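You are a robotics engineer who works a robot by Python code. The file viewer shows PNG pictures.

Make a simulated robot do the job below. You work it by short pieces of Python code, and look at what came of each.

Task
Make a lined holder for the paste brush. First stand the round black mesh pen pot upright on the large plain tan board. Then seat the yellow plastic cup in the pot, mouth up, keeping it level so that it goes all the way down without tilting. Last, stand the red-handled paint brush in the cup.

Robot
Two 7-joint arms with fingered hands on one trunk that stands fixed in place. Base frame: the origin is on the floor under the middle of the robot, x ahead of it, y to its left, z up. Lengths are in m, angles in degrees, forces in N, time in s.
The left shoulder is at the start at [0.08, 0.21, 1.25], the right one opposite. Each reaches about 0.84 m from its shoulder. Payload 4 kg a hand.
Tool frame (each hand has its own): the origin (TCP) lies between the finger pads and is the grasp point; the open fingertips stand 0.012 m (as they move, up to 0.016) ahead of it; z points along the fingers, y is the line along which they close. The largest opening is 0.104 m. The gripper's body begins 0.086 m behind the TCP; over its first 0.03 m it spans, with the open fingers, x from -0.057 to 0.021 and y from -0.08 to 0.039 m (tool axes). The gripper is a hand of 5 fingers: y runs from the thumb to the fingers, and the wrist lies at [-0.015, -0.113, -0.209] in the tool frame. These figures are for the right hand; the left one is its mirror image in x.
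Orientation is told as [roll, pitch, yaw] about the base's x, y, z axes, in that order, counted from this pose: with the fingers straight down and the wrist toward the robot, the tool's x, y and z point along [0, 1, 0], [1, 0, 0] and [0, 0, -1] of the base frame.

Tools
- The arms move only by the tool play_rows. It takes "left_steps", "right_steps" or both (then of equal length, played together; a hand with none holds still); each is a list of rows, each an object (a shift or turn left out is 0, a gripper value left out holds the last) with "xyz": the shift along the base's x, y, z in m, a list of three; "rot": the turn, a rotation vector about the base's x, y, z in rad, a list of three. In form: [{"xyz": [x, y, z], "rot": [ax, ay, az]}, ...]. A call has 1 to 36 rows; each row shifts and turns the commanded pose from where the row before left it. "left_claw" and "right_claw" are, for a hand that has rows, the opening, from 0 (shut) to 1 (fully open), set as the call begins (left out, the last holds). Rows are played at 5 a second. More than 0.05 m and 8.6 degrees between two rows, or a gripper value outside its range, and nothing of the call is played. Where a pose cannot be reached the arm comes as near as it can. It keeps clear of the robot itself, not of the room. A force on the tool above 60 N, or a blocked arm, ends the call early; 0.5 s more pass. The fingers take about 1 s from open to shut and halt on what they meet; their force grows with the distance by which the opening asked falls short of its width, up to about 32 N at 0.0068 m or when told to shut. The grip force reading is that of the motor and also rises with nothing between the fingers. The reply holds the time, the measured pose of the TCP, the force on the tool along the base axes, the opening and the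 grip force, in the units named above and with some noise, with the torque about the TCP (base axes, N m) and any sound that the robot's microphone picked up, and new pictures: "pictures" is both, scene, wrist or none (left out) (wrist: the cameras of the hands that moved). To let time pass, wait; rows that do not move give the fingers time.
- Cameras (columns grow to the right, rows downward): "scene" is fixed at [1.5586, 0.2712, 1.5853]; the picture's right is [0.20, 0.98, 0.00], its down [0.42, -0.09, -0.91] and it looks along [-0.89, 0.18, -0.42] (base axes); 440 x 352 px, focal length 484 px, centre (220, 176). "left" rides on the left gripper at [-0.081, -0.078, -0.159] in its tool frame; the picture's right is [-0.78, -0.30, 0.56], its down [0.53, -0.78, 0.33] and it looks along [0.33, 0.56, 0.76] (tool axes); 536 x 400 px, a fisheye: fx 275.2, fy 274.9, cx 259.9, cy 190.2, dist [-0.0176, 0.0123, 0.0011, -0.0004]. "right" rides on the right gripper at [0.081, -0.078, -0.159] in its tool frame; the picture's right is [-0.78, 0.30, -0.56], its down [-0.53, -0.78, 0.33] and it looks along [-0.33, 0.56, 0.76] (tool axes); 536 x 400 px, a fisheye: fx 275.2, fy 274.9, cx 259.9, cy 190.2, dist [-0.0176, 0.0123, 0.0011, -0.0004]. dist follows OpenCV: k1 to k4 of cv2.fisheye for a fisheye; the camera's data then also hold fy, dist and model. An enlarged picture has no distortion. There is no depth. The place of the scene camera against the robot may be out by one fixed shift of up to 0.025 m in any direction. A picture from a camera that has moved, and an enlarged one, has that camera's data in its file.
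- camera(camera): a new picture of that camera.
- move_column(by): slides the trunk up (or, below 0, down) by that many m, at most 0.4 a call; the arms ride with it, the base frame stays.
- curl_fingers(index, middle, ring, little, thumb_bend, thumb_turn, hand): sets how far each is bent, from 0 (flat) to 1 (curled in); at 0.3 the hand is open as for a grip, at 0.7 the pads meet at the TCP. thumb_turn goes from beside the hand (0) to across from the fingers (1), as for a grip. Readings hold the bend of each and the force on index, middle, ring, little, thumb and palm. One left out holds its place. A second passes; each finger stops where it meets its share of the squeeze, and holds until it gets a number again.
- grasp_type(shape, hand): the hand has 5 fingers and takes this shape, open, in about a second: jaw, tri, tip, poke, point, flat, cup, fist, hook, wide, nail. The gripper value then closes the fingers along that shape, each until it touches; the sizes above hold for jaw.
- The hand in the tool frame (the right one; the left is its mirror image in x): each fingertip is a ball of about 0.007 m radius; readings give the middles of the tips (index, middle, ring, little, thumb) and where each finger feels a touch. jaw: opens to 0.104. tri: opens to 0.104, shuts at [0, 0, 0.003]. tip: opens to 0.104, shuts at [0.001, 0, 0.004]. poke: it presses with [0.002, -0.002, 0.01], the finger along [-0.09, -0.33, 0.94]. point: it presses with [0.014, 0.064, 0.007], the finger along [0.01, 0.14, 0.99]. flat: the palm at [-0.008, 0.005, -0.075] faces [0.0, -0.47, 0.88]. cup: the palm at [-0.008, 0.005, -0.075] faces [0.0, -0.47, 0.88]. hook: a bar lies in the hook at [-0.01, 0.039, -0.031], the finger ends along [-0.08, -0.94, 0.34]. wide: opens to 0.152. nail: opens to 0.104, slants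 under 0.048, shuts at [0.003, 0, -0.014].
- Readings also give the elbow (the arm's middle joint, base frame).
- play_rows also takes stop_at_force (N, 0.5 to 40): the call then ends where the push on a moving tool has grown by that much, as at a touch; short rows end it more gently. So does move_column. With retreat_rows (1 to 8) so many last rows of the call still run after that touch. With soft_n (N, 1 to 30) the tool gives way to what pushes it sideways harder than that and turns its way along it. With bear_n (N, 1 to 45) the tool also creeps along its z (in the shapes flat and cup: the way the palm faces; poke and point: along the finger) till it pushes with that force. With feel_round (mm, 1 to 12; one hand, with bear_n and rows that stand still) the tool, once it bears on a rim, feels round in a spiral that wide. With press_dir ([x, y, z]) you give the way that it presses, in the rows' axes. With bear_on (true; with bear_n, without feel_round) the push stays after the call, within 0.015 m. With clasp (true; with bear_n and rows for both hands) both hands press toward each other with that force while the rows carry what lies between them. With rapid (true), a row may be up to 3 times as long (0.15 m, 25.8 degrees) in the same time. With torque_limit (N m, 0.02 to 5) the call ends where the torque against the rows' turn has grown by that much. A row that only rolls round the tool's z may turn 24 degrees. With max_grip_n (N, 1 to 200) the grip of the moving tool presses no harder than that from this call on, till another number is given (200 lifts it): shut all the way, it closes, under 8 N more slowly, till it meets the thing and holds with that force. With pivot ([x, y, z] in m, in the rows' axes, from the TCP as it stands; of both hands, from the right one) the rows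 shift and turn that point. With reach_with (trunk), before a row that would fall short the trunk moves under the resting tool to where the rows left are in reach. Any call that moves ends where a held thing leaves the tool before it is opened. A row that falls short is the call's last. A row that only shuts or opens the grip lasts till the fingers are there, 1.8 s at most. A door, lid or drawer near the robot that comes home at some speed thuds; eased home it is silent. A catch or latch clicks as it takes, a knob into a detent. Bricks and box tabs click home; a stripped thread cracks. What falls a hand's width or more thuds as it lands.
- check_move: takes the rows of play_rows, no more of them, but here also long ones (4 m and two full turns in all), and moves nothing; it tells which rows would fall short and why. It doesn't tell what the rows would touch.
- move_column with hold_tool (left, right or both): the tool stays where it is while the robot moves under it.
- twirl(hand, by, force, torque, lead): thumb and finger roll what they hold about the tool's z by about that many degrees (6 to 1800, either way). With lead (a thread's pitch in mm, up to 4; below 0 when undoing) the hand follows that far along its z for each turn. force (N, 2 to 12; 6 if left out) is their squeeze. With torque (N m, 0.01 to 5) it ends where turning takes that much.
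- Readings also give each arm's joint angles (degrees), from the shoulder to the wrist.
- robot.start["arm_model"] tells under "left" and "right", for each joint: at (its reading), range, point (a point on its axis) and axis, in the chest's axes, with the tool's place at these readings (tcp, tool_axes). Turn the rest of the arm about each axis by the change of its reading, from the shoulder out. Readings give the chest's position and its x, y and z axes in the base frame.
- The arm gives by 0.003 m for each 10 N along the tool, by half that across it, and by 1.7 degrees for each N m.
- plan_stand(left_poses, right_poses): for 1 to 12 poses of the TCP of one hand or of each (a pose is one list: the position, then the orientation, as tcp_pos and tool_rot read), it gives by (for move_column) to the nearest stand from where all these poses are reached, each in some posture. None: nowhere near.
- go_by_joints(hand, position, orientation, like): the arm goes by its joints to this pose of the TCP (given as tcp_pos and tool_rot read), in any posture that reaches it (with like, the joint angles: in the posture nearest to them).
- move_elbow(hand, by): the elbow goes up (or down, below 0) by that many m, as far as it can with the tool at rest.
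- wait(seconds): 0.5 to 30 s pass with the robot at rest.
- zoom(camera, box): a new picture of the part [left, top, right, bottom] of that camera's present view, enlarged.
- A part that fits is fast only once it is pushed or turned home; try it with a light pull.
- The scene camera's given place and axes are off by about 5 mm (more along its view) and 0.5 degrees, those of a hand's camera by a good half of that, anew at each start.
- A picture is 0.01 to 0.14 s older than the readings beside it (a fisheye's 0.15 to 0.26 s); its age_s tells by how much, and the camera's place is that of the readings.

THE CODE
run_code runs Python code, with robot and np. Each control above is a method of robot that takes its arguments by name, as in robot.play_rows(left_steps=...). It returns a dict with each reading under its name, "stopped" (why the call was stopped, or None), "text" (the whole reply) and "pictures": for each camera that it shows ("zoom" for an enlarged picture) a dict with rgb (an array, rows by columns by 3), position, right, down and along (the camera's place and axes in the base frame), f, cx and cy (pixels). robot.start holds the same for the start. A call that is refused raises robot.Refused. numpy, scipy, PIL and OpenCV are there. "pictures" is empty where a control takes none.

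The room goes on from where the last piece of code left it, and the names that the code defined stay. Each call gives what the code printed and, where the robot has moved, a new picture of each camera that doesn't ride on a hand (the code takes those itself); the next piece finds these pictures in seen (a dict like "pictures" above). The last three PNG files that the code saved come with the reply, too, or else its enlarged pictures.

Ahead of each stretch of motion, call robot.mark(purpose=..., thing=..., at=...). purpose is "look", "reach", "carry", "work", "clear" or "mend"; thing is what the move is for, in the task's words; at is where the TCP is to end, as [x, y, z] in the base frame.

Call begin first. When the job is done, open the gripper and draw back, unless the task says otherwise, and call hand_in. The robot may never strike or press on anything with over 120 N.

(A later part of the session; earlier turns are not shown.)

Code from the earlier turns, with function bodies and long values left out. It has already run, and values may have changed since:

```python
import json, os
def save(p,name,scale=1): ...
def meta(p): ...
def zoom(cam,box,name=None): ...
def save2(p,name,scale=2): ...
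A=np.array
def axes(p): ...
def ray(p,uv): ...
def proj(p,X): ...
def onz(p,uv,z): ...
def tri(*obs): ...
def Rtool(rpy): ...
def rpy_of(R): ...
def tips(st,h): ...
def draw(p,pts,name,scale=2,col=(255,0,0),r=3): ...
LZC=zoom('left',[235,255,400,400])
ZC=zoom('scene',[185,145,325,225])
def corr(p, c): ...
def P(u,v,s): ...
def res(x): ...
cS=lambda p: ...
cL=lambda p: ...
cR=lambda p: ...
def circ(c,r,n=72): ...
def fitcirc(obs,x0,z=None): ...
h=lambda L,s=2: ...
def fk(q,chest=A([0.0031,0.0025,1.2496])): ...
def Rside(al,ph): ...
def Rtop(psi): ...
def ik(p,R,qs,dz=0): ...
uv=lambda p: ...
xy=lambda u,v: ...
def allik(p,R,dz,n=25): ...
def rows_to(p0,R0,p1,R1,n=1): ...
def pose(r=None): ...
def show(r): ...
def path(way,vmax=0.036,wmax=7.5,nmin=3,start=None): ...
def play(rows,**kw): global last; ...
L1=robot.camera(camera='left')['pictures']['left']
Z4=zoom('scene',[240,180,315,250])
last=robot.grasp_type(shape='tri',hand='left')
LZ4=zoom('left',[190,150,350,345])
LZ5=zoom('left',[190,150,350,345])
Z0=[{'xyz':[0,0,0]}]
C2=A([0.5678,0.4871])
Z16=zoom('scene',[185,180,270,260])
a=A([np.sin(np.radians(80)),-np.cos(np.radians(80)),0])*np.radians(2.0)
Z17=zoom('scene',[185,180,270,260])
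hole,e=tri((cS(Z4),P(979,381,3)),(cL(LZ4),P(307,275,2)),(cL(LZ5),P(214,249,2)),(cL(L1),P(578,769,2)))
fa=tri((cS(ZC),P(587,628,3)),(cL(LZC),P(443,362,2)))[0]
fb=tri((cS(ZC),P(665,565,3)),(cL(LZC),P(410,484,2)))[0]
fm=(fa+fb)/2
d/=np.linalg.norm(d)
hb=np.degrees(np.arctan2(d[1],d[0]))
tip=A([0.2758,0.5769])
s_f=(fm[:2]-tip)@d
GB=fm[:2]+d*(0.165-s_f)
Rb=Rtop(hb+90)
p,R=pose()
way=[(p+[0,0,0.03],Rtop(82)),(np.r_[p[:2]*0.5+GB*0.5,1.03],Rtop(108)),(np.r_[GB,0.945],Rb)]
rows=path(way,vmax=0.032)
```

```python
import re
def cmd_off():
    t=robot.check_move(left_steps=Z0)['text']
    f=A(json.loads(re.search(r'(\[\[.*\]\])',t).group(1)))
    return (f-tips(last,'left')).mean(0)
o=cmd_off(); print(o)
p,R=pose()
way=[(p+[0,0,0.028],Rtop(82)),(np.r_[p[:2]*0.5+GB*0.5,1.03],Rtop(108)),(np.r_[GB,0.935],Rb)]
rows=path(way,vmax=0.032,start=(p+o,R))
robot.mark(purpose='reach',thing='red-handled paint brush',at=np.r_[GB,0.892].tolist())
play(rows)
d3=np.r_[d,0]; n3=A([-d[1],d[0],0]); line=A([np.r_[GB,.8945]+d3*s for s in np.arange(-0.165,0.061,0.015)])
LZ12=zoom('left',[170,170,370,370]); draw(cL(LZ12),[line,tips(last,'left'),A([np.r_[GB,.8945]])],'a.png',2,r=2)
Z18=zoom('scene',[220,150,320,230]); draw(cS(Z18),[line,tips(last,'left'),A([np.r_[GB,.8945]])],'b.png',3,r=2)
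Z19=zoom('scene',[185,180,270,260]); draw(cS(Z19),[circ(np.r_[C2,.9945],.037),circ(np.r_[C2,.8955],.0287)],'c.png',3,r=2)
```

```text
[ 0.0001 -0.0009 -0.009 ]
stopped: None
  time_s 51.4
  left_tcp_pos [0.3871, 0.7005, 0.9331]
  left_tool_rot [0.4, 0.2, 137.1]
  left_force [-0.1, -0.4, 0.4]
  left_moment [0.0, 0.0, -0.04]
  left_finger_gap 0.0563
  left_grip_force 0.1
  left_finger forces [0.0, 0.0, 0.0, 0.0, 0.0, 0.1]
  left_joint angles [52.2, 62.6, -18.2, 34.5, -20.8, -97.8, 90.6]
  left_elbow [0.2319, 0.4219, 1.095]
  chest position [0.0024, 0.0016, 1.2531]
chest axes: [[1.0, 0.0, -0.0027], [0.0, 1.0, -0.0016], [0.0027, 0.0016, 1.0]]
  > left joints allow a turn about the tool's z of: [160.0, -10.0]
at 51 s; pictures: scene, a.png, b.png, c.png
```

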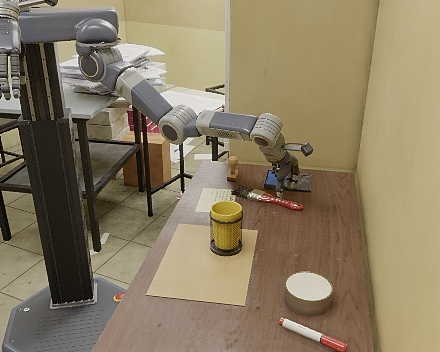

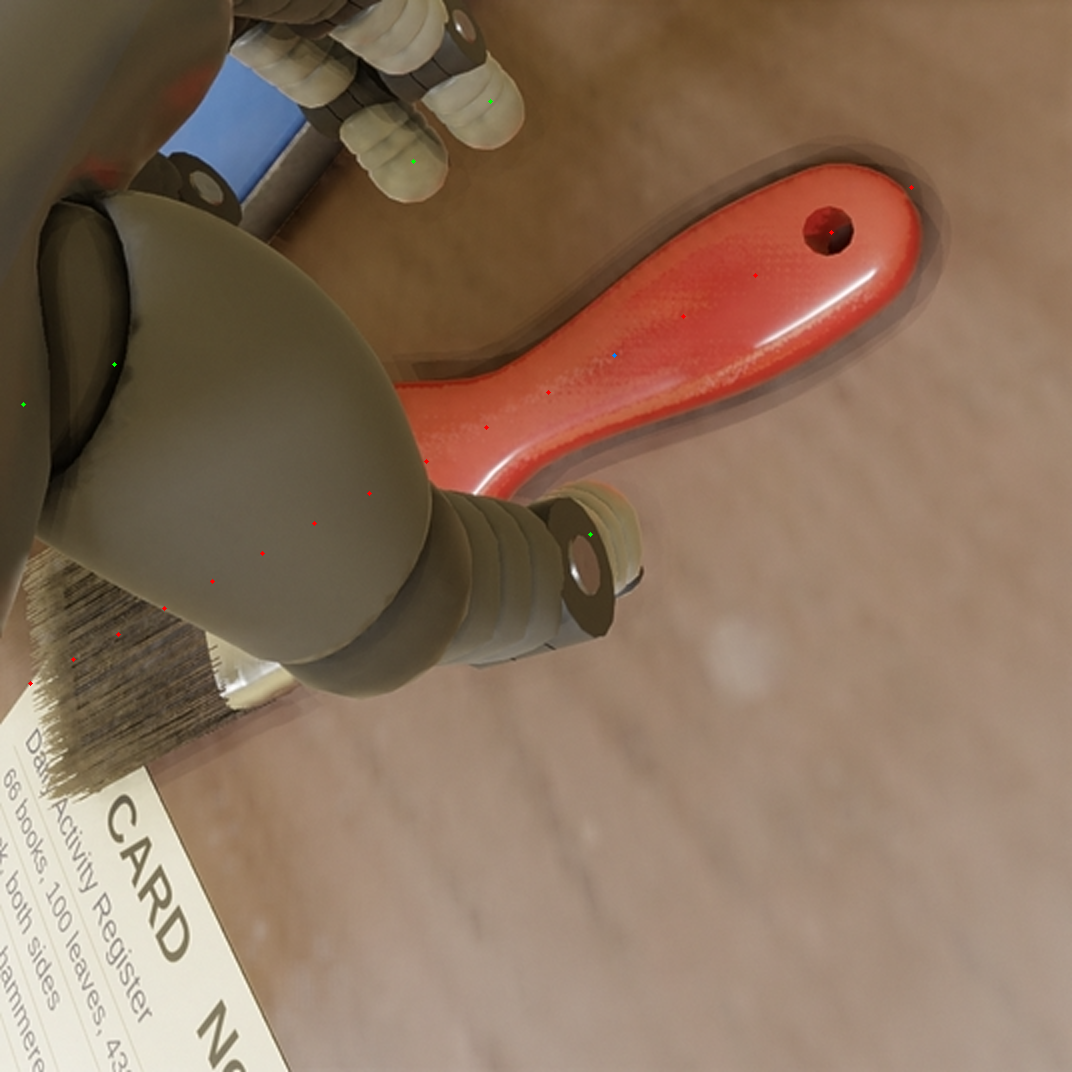

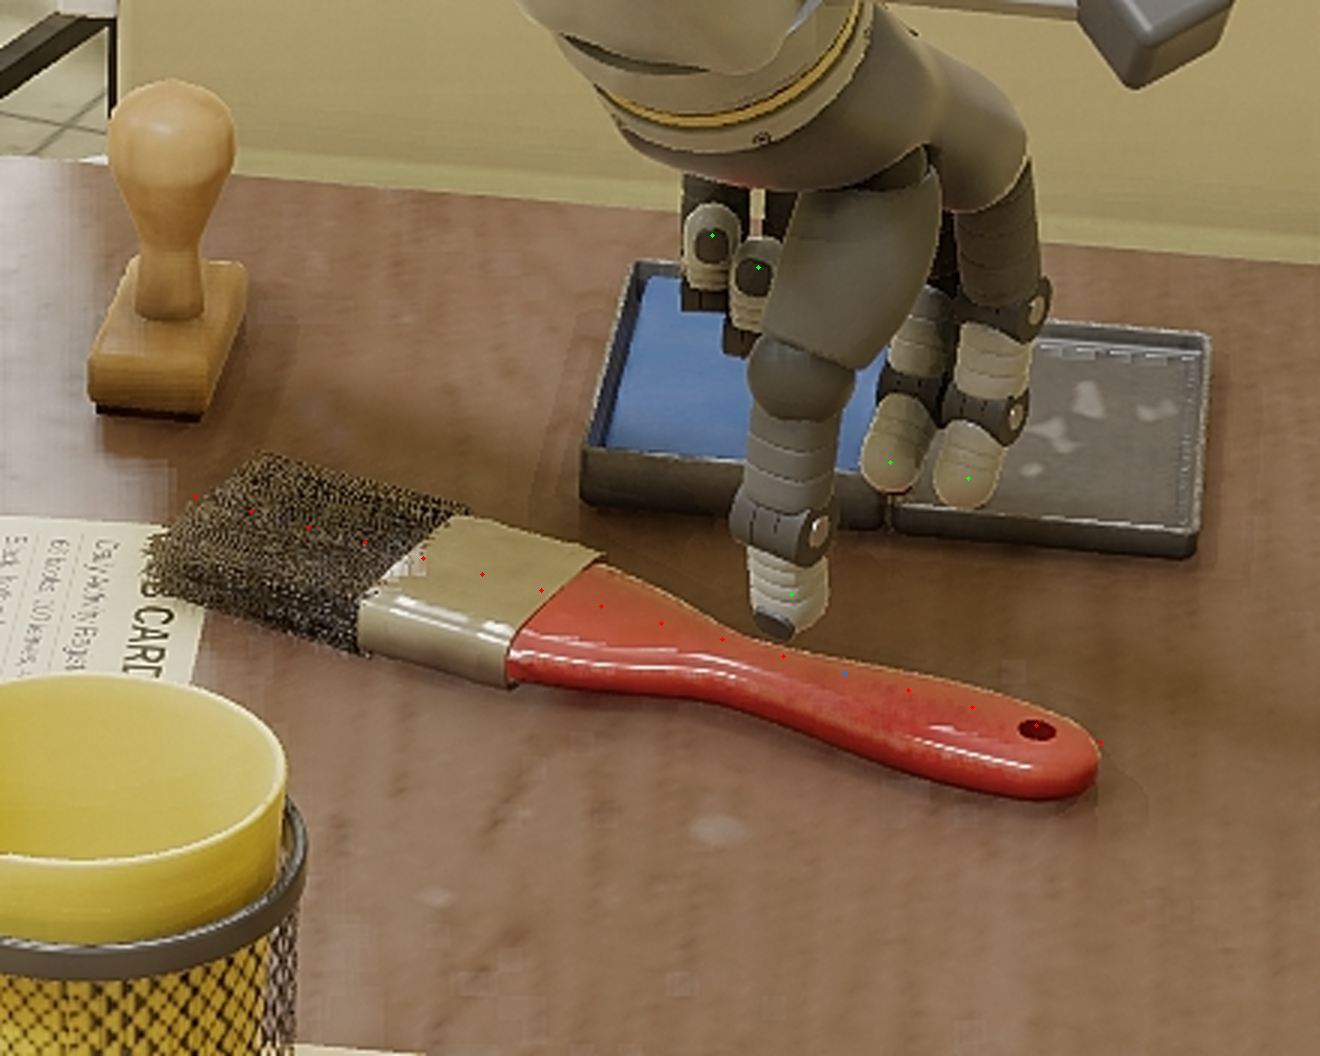

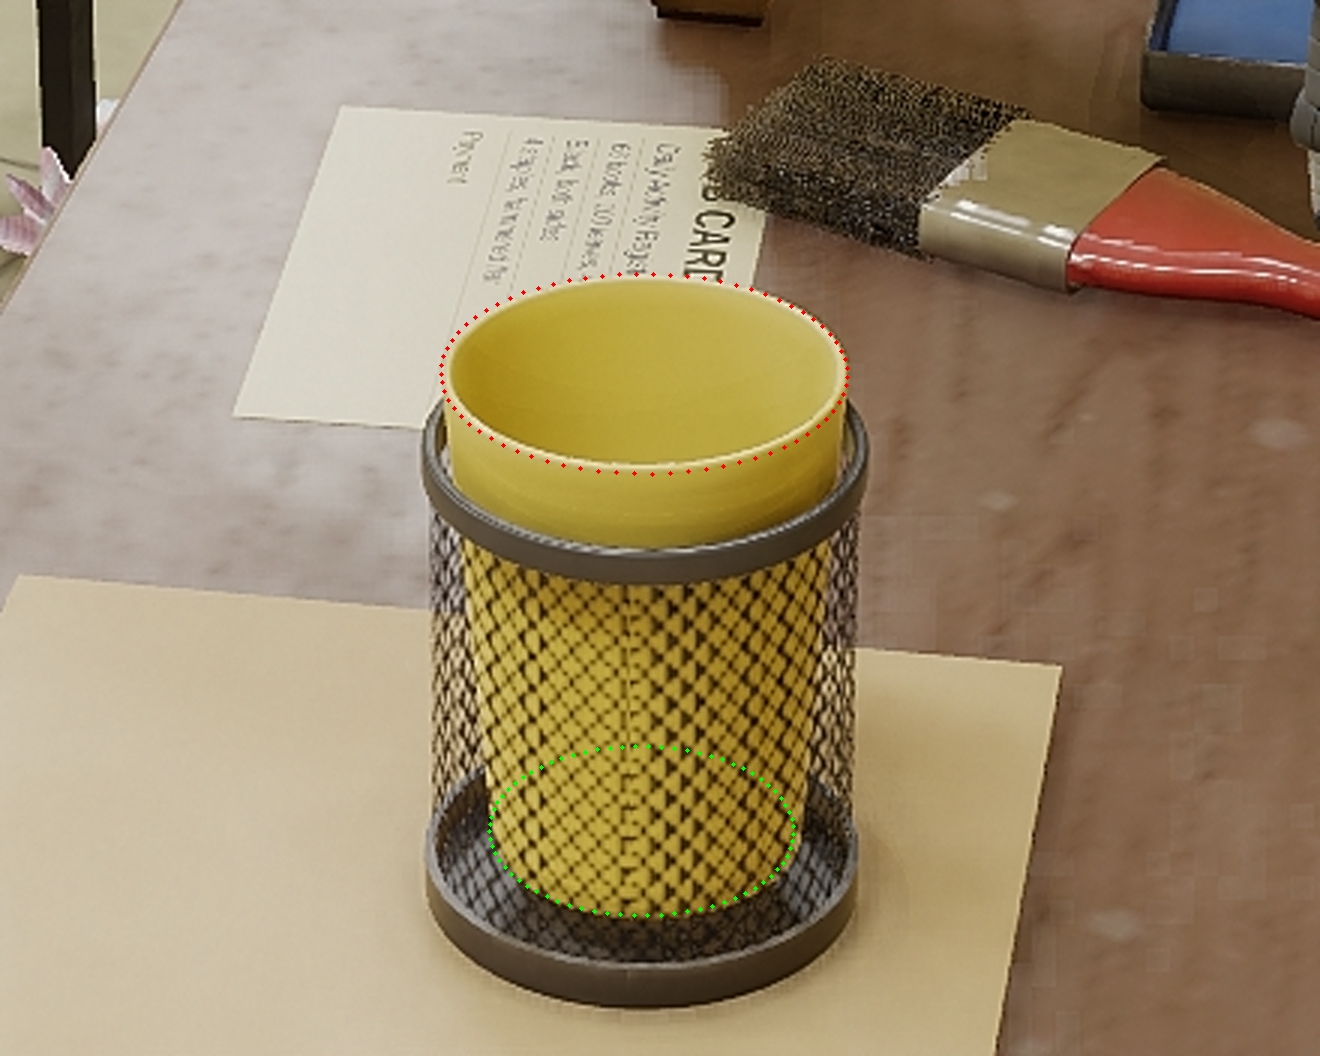

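```python
o=cmd_off(); print(o)
p,R=pose()
play(path([(np.r_[GB,0.899],Rb)],vmax=0.014),left_claw=0.45)
if not last['stopped']:
    play([{'xyz':[0,0,-0.002]}]*5,stop_at_force=2.0)
print(last['left_fingertips'],last['left_touch'],tips(last,'left'))
```

```text
[-0.     -0.0017  0.002 ]
stopped: None
  time_s 52.7
  left_tcp_pos [0.3864, 0.6974, 0.9007]
  left_tool_rot [0.0, -0.1, 137.0]
  left_force [-0.5, 0.0, -0.2]
  left_moment [0.01, 0.01, 0.0]
  left_finger_gap 0.0464
  left_grip_force 0.0
  left_finger forces [0.0, 0.1, 0.0, 0.1, 0.1, 0.0]
  left_joint angles [51.7, 60.1, -18.2, 32.5, -21.3, -93.9, 93.4]
  left_elbow [0.2325, 0.4066, 1.0861]
  chest position [0.0024, 0.0017, 1.2531]
chest axes: [[1.0, 0.0, -0.0027], [0.0, 1.0, -0.0016], [0.0027, 0.0016, 1.0]]
  > left joints allow a turn about the tool's z of: [160.0, -10.0]
stopped: stopped in row 5 (left hand): the force on the tool changed by as much as was asked; the commanded pose now lies on the row's line, as far along as the tool got
  time_s 54.7
  left_tcp_pos [0.3879, 0.6966, 0.8915]
  left_tool_rot [0.0, -0.1, 137.1]
  left_force [0.5, 0.3, 1.8]
  left_moment [-0.05, 0.0, -0.03]
  left_finger_gap 0.0472
  left_grip_force 0.0
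  left_finger forces [0.1, 0.1, 0.0, 0.0, 0.9, 0.1]
  left_joint angles [51.4, 60.0, -18.1, 30.9, -21.3, -92.5, 94.2]
  left_elbow [0.2325, 0.4066, 1.0861]
  chest position [0.0023, 0.0014, 1.2531]
stopped in row 5 (left hand): the force on the tool changed by as much as was asked; the commanded pose now lies on the row's line, as far along as the tool got
  > left joints allow a turn about the tool's z of: [150.0, -10.0]
  > stopped in row 5 (left hand): the force on the tool changed by as much as was asked; the commanded pose now lies on the row's line, as far along as the tool got
[[-0.0092, 0.03, 0.0045], [0.0082, 0.0299, 0.0038], [0.0248, -0.0078, -0.0558], [0.0363, -0.0079, -0.0613], [0.0006, -0.0304, 0.0027]] [None, None, None, None, [-0.0042, -0.0353, 0.0124]] [[0.3722 0.7238 0.8871]
 [0.3604 0.711  0.8878]
 [0.3768 0.6731 0.9473]
 [0.3691 0.6646 0.9528]
 [0.4098 0.6755 0.8887]]
at 55 s; pictures: scene
```

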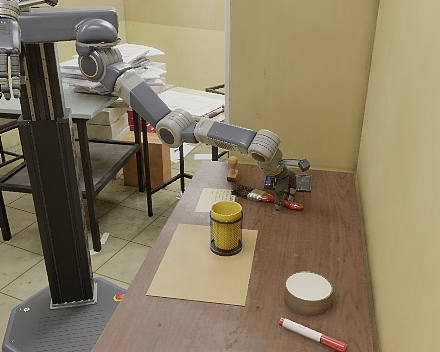

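```python
play([{'xyz':[-0.0005,0.001,0.0003]}]+Z0*2,left_claw=0.0,max_grip_n=18); print(last['left_fingertips'],last['left_touch'])
LZ13=zoom('left',[170,170,370,370]); draw(cL(LZ13),[line,tips(last,'left'),A([np.r_[GB,.8945]])],'a.png',2,r=2)
Z20=zoom('scene',[225,165,315,230]); draw(cS(Z20),[line,tips(last,'left'),A([np.r_[GB,.8945]])],'b.png',3,r=2)
```

```text
stopped: None
  time_s 55.8
  left_tcp_pos [0.3877, 0.6981, 0.892]
  left_tool_rot [0.0, 0.0, 137.0]
  left_force [-0.3, -0.3, 1.8]
  left_moment [-0.06, -0.02, -0.02]
  left_finger_gap 0.0244
  left_grip_force 0.0
  left_finger forces [0.5, 0.0, 0.1, 0.0, 2.2, 0.0]
  left_joint angles [51.4, 60.2, -18.1, 30.7, -21.3, -92.4, 94.2]
  left_elbow [0.2312, 0.4108, 1.0877]
  chest position [0.0024, 0.0013, 1.2531]
chest axes: [[1.0, 0.0, -0.0027], [0.0, 1.0, -0.0014], [0.0027, 0.0014, 1.0]]
  > left joints allow a turn about the tool's z of: [150.0, -10.0]
[[-0.0097, 0.0168, 0.0039], [0.009, 0.0177, 0.0034], [0.0248, -0.0078, -0.0558], [0.0363, -0.0079, -0.0613], [-0.0004, -0.0228, 0.0026]] [[-0.0089, 0.0111, 0.0034], None, None, None, [-0.0032, -0.024, 0.01]]
at 56 s; pictures: scene, a.png, b.png
```

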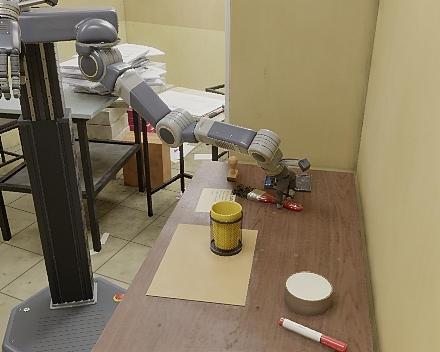

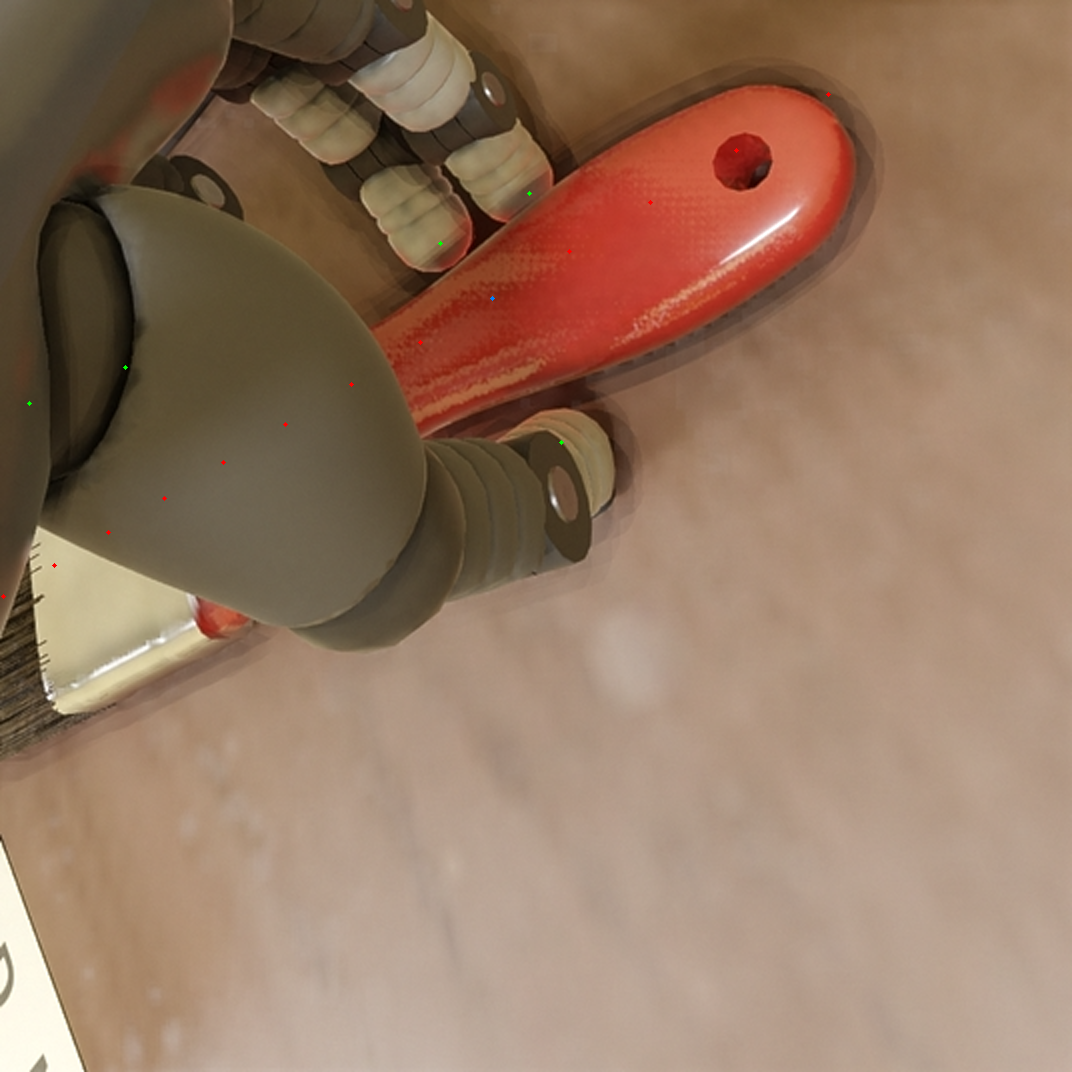

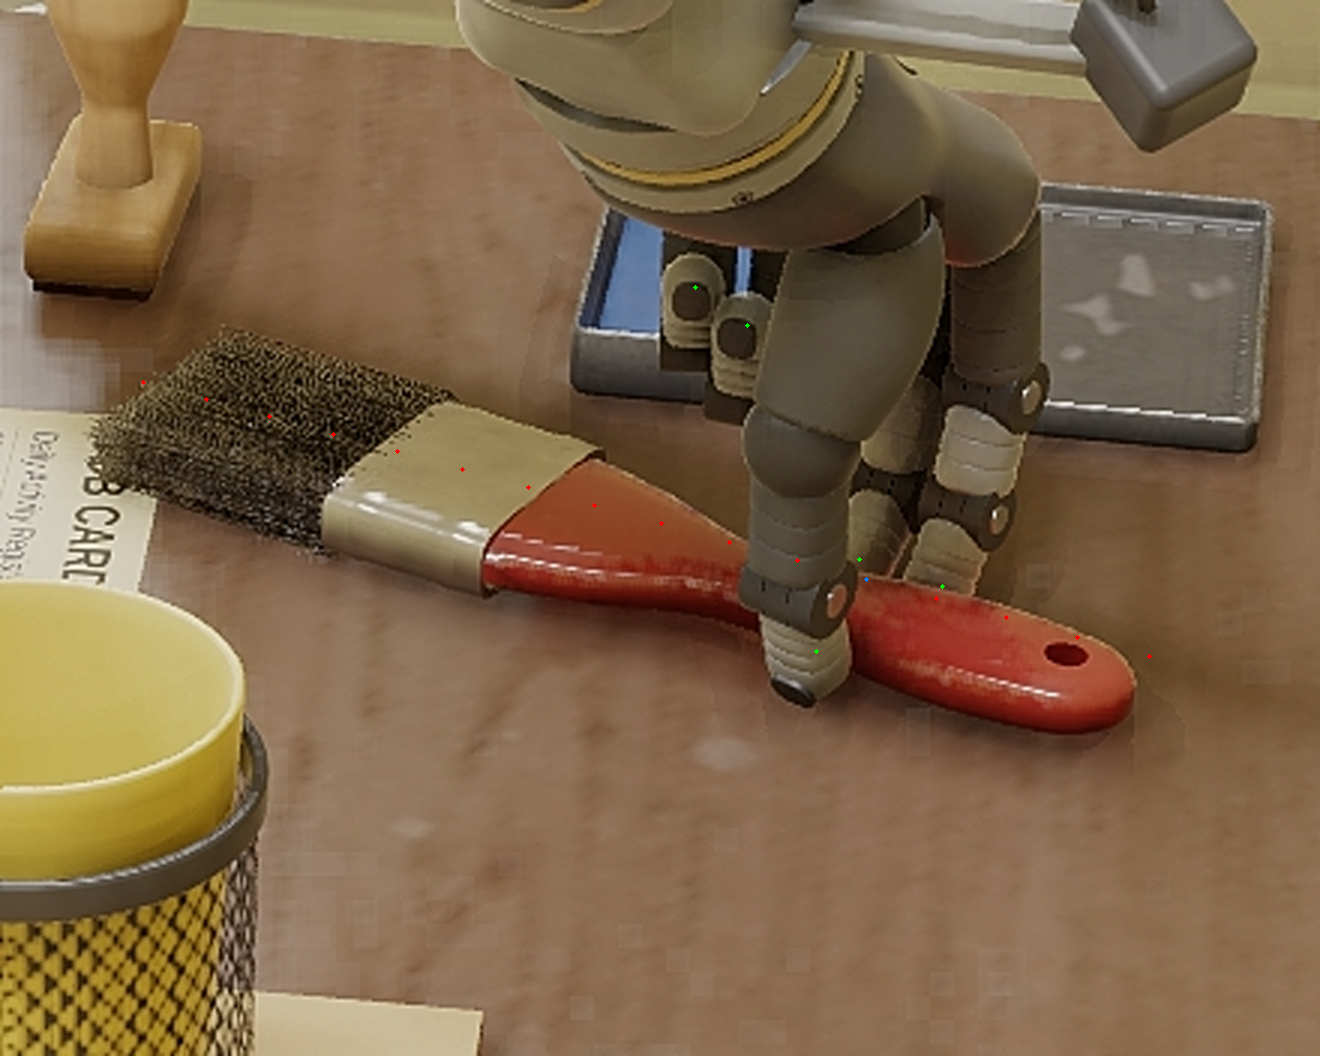

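```python
play([{'xyz':[0,0,0.001]}]+Z0*4,left_claw=0.0); print(last['left_fingertips'],last['left_touch'])
LZ13=zoom('left',[170,170,370,370]); draw(cL(LZ13),[line,tips(last,'left'),A([np.r_[GB,.8945]])],'a.png',2,r=2)
Z20=zoom('scene',[225,165,315,230]); draw(cS(Z20),[line,tips(last,'left'),A([np.r_[GB,.8945]])],'b.png',3,r=2)
```

```text
stopped: None
  time_s 57.1
  left_tcp_pos [0.3877, 0.6984, 0.8919]
  left_tool_rot [0.0, -0.1, 137.1]
  left_force [0.4, -0.3, -0.1]
  left_moment [0.0, -0.03, 0.02]
  left_finger_gap 0.0179
  left_grip_force 18.1
  left_finger forces [10.4, 7.6, 0.0, 0.1, 17.9, 0.1]
  left_joint angles [51.3, 60.3, -18.1, 30.5, -21.3, -92.4, 94.3]
  left_elbow [0.2312, 0.4108, 1.0877]
  chest position [0.0024, 0.0016, 1.2531]
chest axes: [[1.0, 0.0, -0.0027], [0.0, 1.0, -0.0016], [0.0027, 0.0016, 1.0]]
  > left joints allow a turn about the tool's z of: [150.0, -10.0]
[[-0.0103, 0.0148, 0.0039], [0.0092, 0.0141, 0.0037], [0.0237, -0.0071, -0.0634], [0.036, -0.0072, -0.0678], [-0.0003, -0.0206, 0.0033]] [[-0.0096, 0.011, 0.0036], [0.009, 0.0103, 0.0034], None, None, [-0.0006, -0.0154, 0.0033]]
at 57 s; pictures: scene, a.png, b.png
```

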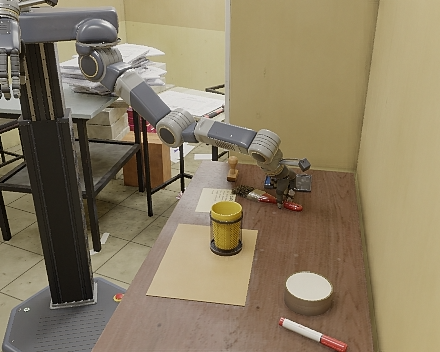

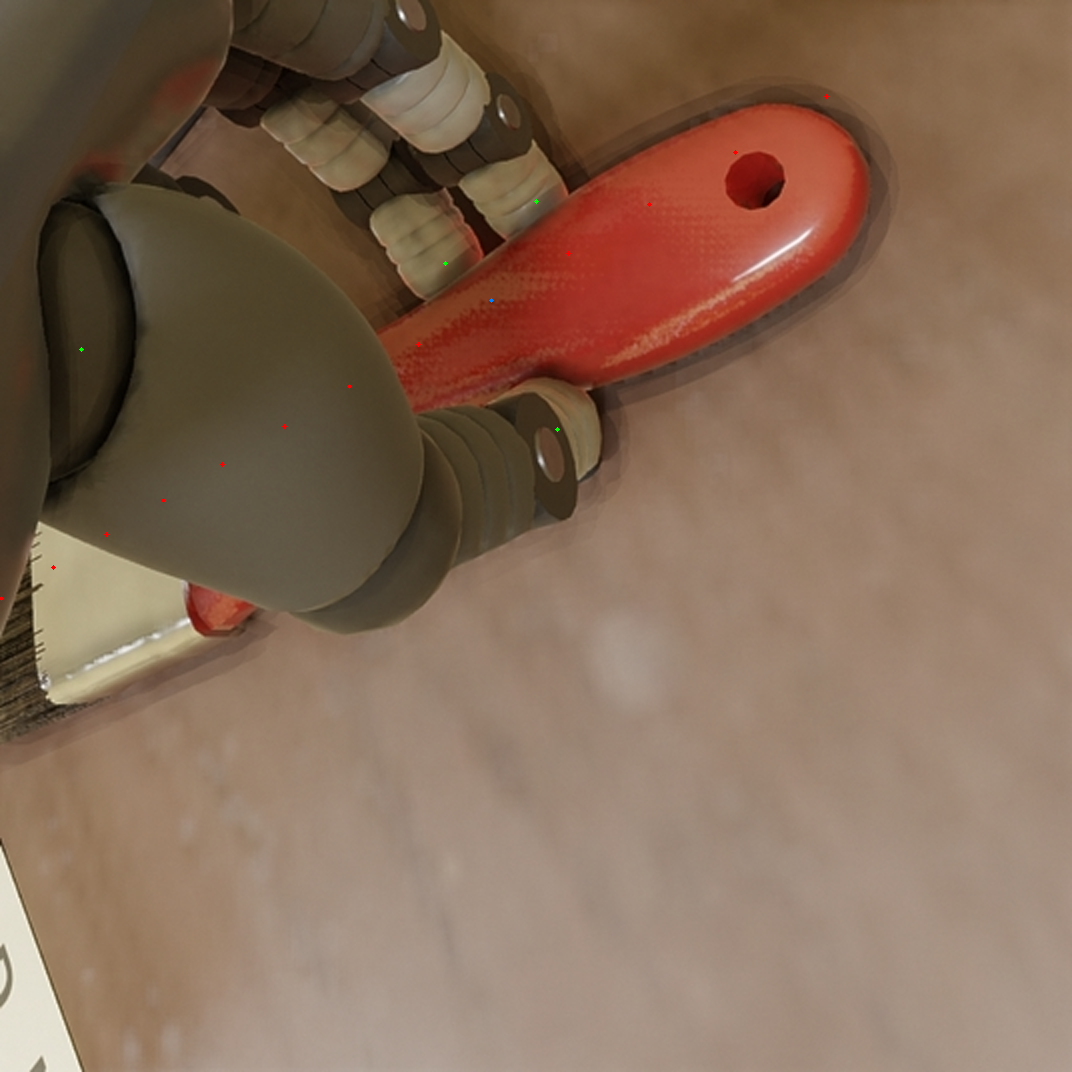

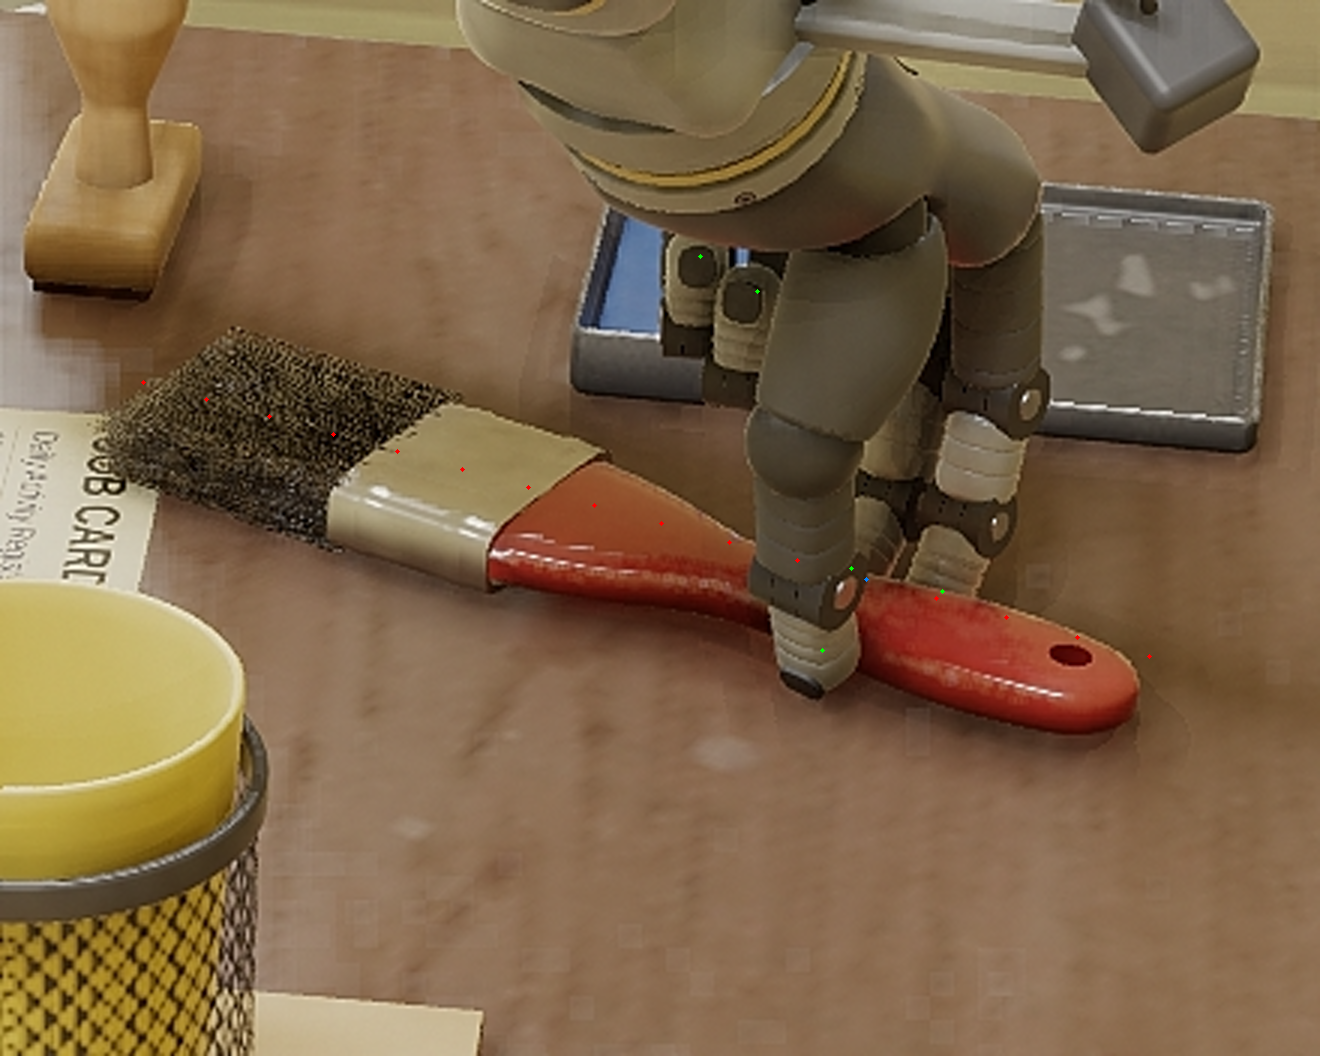

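```python
p,R=pose(); a0=47.1
def brushway(al):
    return [(p+[0,-0.002,0.03],Rside(a0,87)),(A([0.395,0.665,1.04]),Rside(a0*0.85+al*0.15,48)),(A([0.44,0.595,1.16]),Rside(a0*0.45+al*0.55,12)),(A([0.52,0.525,1.20]),Rside(a0*0.1+al*0.9,0)),(np.r_[C2,1.185],Rside(al,0))]
for al in (25,10,-5):
    rows=path(brushway(al),vmax=0.03,wmax=6.5)
    print(al,len(rows),robot.check_move(left_steps=rows+[{'xyz':[0,0,-0.042]}]*3)['text'])
    q=A(last['left_joint angles'])
    for w in brushway(al)+[(np.r_[C2,1.06],Rside(al,0))]:
        q,e,pts=ik(w[0],w[1],q); print('   ',np.round(q),round(e,1),pts[3],uv(pts[3]))
```

```text
25 21 every row is in reach
left fingertips at the last pose, as now bent (base frame): [[0.564, 0.502, 1.07], [0.564, 0.502, 1.051], [0.512, 0.454, 1.036], [0.508, 0.452, 1.024], [0.577, 0.47, 1.06]]
    [ 52.  59. -18.  39. -22. -96.  93.] 0.0 [0.2261 0.4098 1.0787] [0.0639 0.4637]
    [ 57.  37. -20.  90. -29. -90. 101.] 0.0 [0.1642 0.3533 0.9993] [0.0264 0.3887]
    [ 54.  26. -25. 110. -40. -69. 120.] 0.0 [0.1401 0.308  0.9722] [0.0201 0.3378]
    [ 45.  29. -30. 105. -50. -66. 136.] 0.0 [0.1667 0.3099 0.9799] [0.0443 0.3491]
    [ 38.  32. -32.  98. -54. -68. 143.] 0.0 [0.1879 0.3083 0.987 ] [0.0646 0.3552]
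    [ 42.  20. -36.  86. -70. -58. 166.] 0.0 [0.1376 0.277  0.9626] [0.0289 0.3079]
10 21 every row is in reach
left fingertips at the last pose, as now bent (base frame): [[0.568, 0.502, 1.07], [0.568, 0.502, 1.051], [0.506, 0.469, 1.036], [0.501, 0.468, 1.024], [0.573, 0.467, 1.06]]
    [ 52.  59. -18.  39. -22. -96.  93.] 0.0 [0.2261 0.4098 1.0787] [0.0639 0.4637]
    [ 58.  36. -19.  91. -28. -88.  99.] 0.0 [0.1606 0.3518 0.9973] [0.0236 0.386 ]
    [ 58.  23. -21. 112. -27. -62. 110.] 0.0 [0.1281 0.3006 0.9674] [0.0116 0.3265]
    [ 51.  25. -25. 110. -29. -51. 120.] 0.0 [0.1432 0.3006 0.9704] [0.0257 0.332 ]
    [ 45.  26. -27. 104. -35. -50. 128.] 0.0 [0.1575 0.2989 0.9734] [0.0396 0.3356]
    [ 45.  13. -26.  92. -61. -32. 153.] 0.0 [0.1086 0.2517 0.9537] [0.0109 0.2739]
-5 22 every row is in reach
left fingertips at the last pose, as now bent (base frame): [[0.572, 0.501, 1.07], [0.572, 0.501, 1.051], [0.503, 0.485, 1.036], [0.498, 0.485, 1.024], [0.568, 0.466, 1.06]]
    [ 52.  59. -18.  39. -22. -96.  93.] 0.0 [0.2261 0.4098 1.0787] [0.0639 0.4637]
    [ 59.  36. -19.  92. -26. -87.  96.] 0.0 [0.1572 0.3504 0.9954] [0.0208 0.3835]
    [ 63.  22. -19. 113. -11. -56.  98.] 0.0 [0.1191 0.299  0.9655] [0.0037 0.3219]
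    [ 60.  24. -23. 110.   3. -42.  97.] 0.0 [0.1282 0.3078 0.9698] [0.009  0.3333]
    [ 54.  25. -25. 105.  -1. -38. 101.] 0.0 [0.1403 0.3066 0.9717] [0.0208 0.3365]
    [ 55.  12. -24.  93.  -5. -14.  99.] 0.0 [0.0998 0.2522 0.9531] [0.0026 0.2712]
at 57 s; pictures: scene
```

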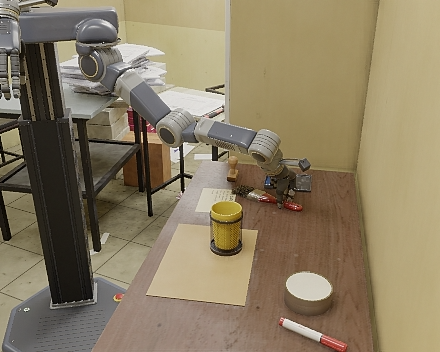

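```python
al=0
rows=path(brushway(al),vmax=0.03,wmax=6.5)
robot.mark(purpose='carry',thing='red-handled paint brush',at=np.r_[C2,1.065].tolist())
play(rows); print(last['left_fingertips'],last['left_touch'])
p,R=pose(); bl=A([p+R@A([s,-0.002,0.0035]) for s in np.arange(-0.06,0.166,0.015)])
Z21=zoom('scene',[165,105,295,265]); draw(cS(Z21),[bl,circ(np.r_[C2,.9945],.037)],'a.png',3,r=2)
L14=robot.camera(camera='left')['pictures']['left']; draw(cL(L14),[bl,circ(np.r_[C2,.9945],.037)],'b.png',2,r=2)
R14=robot.camera(camera='right')['pictures']['right']; draw(cR(R14),[bl,circ(np.r_[C2,.9945],.037)],'c.png',2,r=1)
```

```text
stopped: None
  time_s 61.9
  left_tcp_pos [0.5659, 0.4871, 1.1866]
  left_tool_rot [-90.2, -0.2, 89.7]
  left_force [0.8, 0.3, -1.2]
  left_moment [-0.01, 0.04, -0.03]
  left_finger_gap 0.0179
  left_grip_force 18.1
  left_finger forces [10.4, 7.0, 0.1, 0.0, 17.4, 0.0]
  left_joint angles [50.9, 24.5, -24.7, 106.2, -13.0, -40.5, 109.9]
  left_elbow [0.1421, 0.3002, 0.9713]
  chest position [0.0033, 0.002, 1.2508]
chest axes: [[1.0, 0.0, -0.0026], [0.0, 1.0, -0.0011], [0.0026, 0.0011, 1.0]]
  > left joints allow a turn about the tool's z of: [320.0, -140.0]
[[-0.0076, 0.0148, 0.0036], [0.0108, 0.0137, 0.0027], [0.0246, -0.0053, -0.0651], [0.0374, -0.0055, -0.0712], [-0.0003, -0.0206, 0.0033]] [[-0.0092, 0.0109, 0.0044], [0.009, 0.0087, 0.003], None, None, [-0.001, -0.0151, 0.0031]]
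at 62 s; pictures: scene, a.png, b.png, c.png
```

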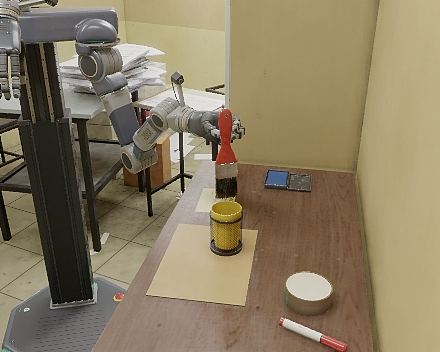

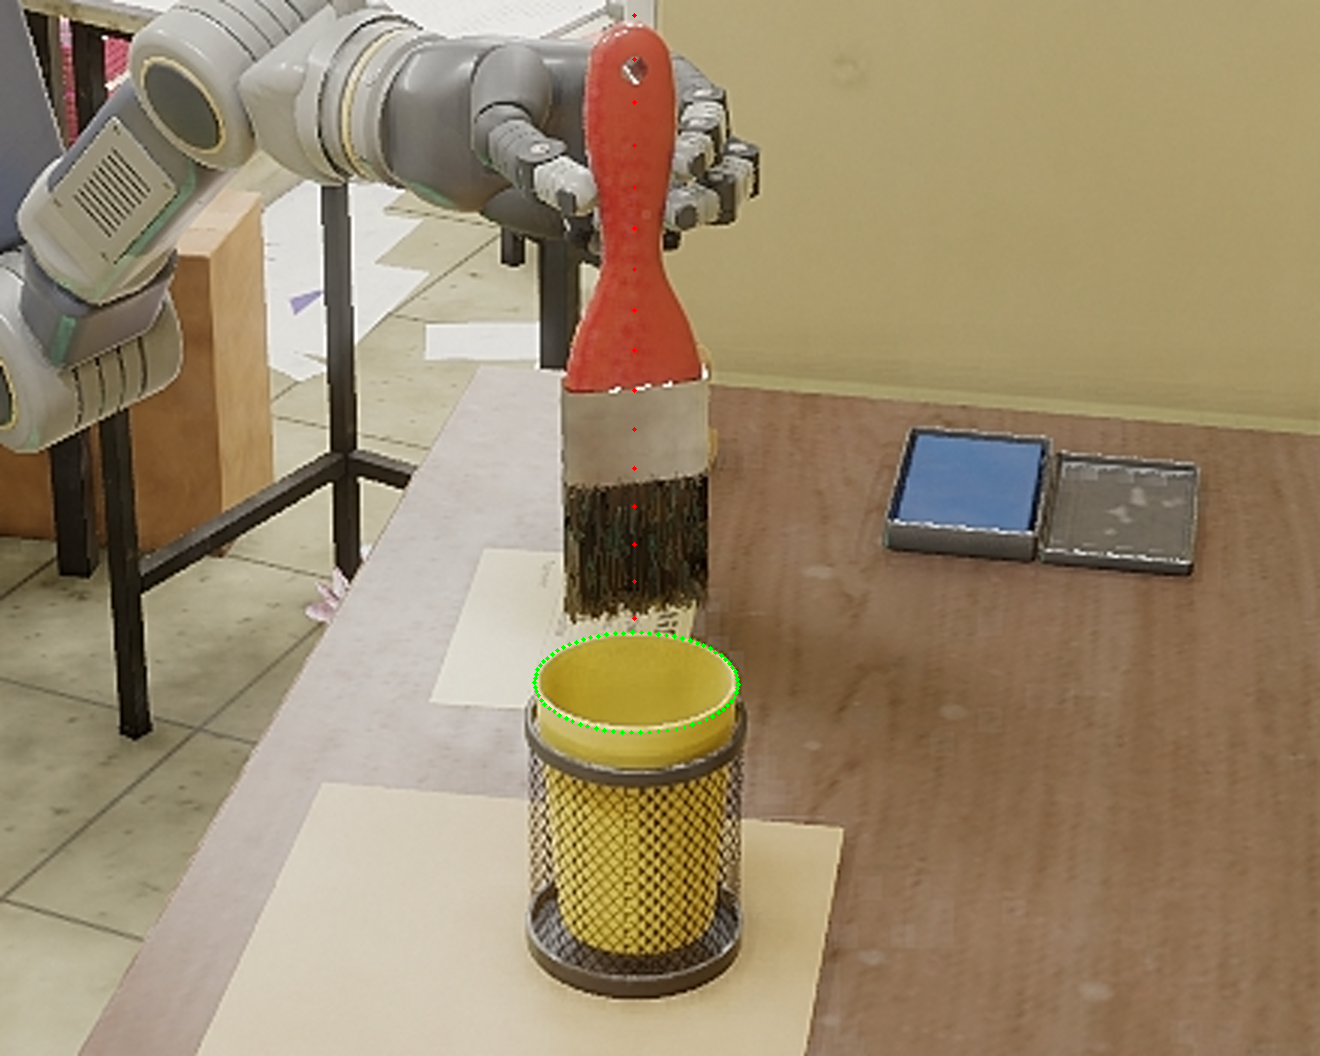

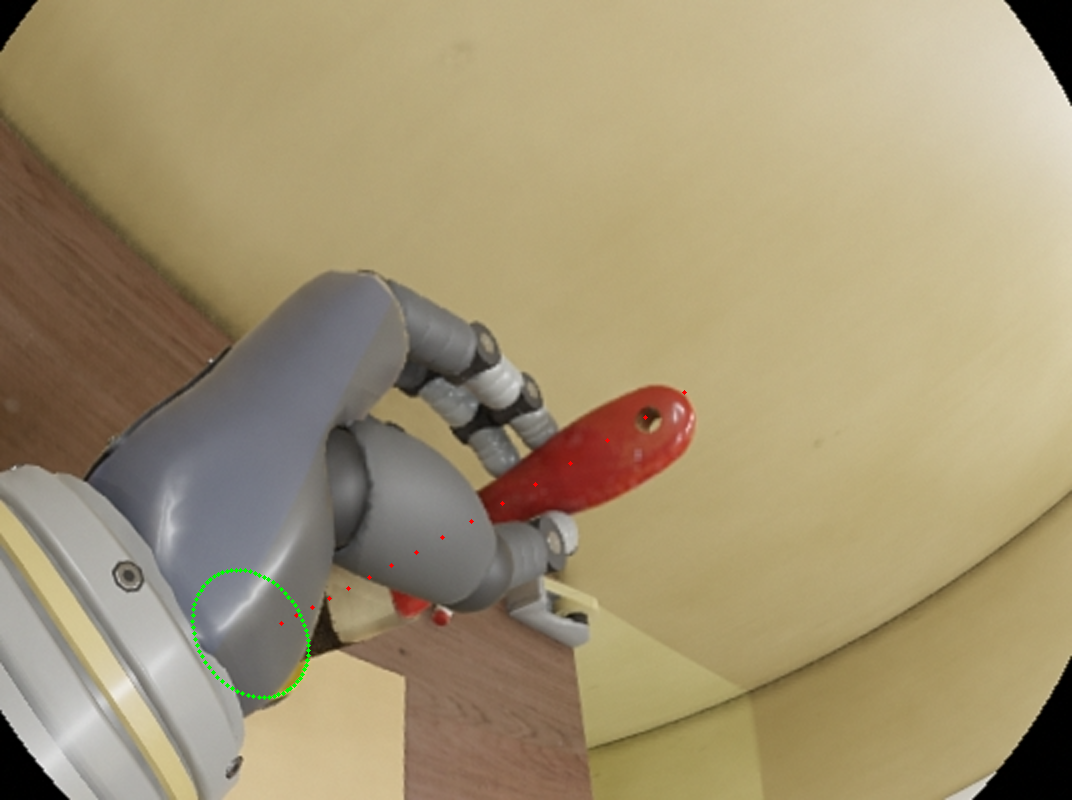

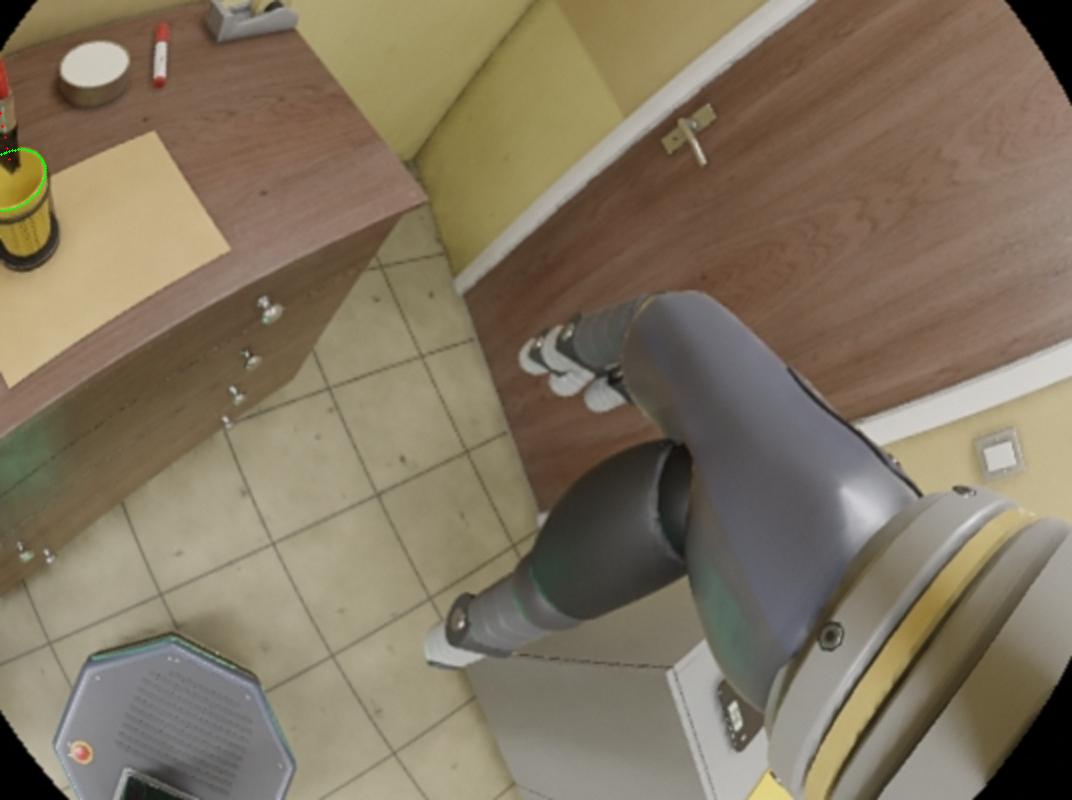

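```python
RZ3=zoom('right',[0,20,60,120]); draw(cR(RZ3),[bl,circ(np.r_[C2,.9945],.037),A([np.r_[C2,z] for z in np.arange(0.9,1.1,0.015)])],'a.png',2,r=2)
LZ14=zoom('left',[125,265,225,365]); draw(cL(LZ14),[bl,circ(np.r_[C2,.9945],.037)],'b.png',2,r=2)
```

```text
at 62 s; pictures: a.png, b.png
```

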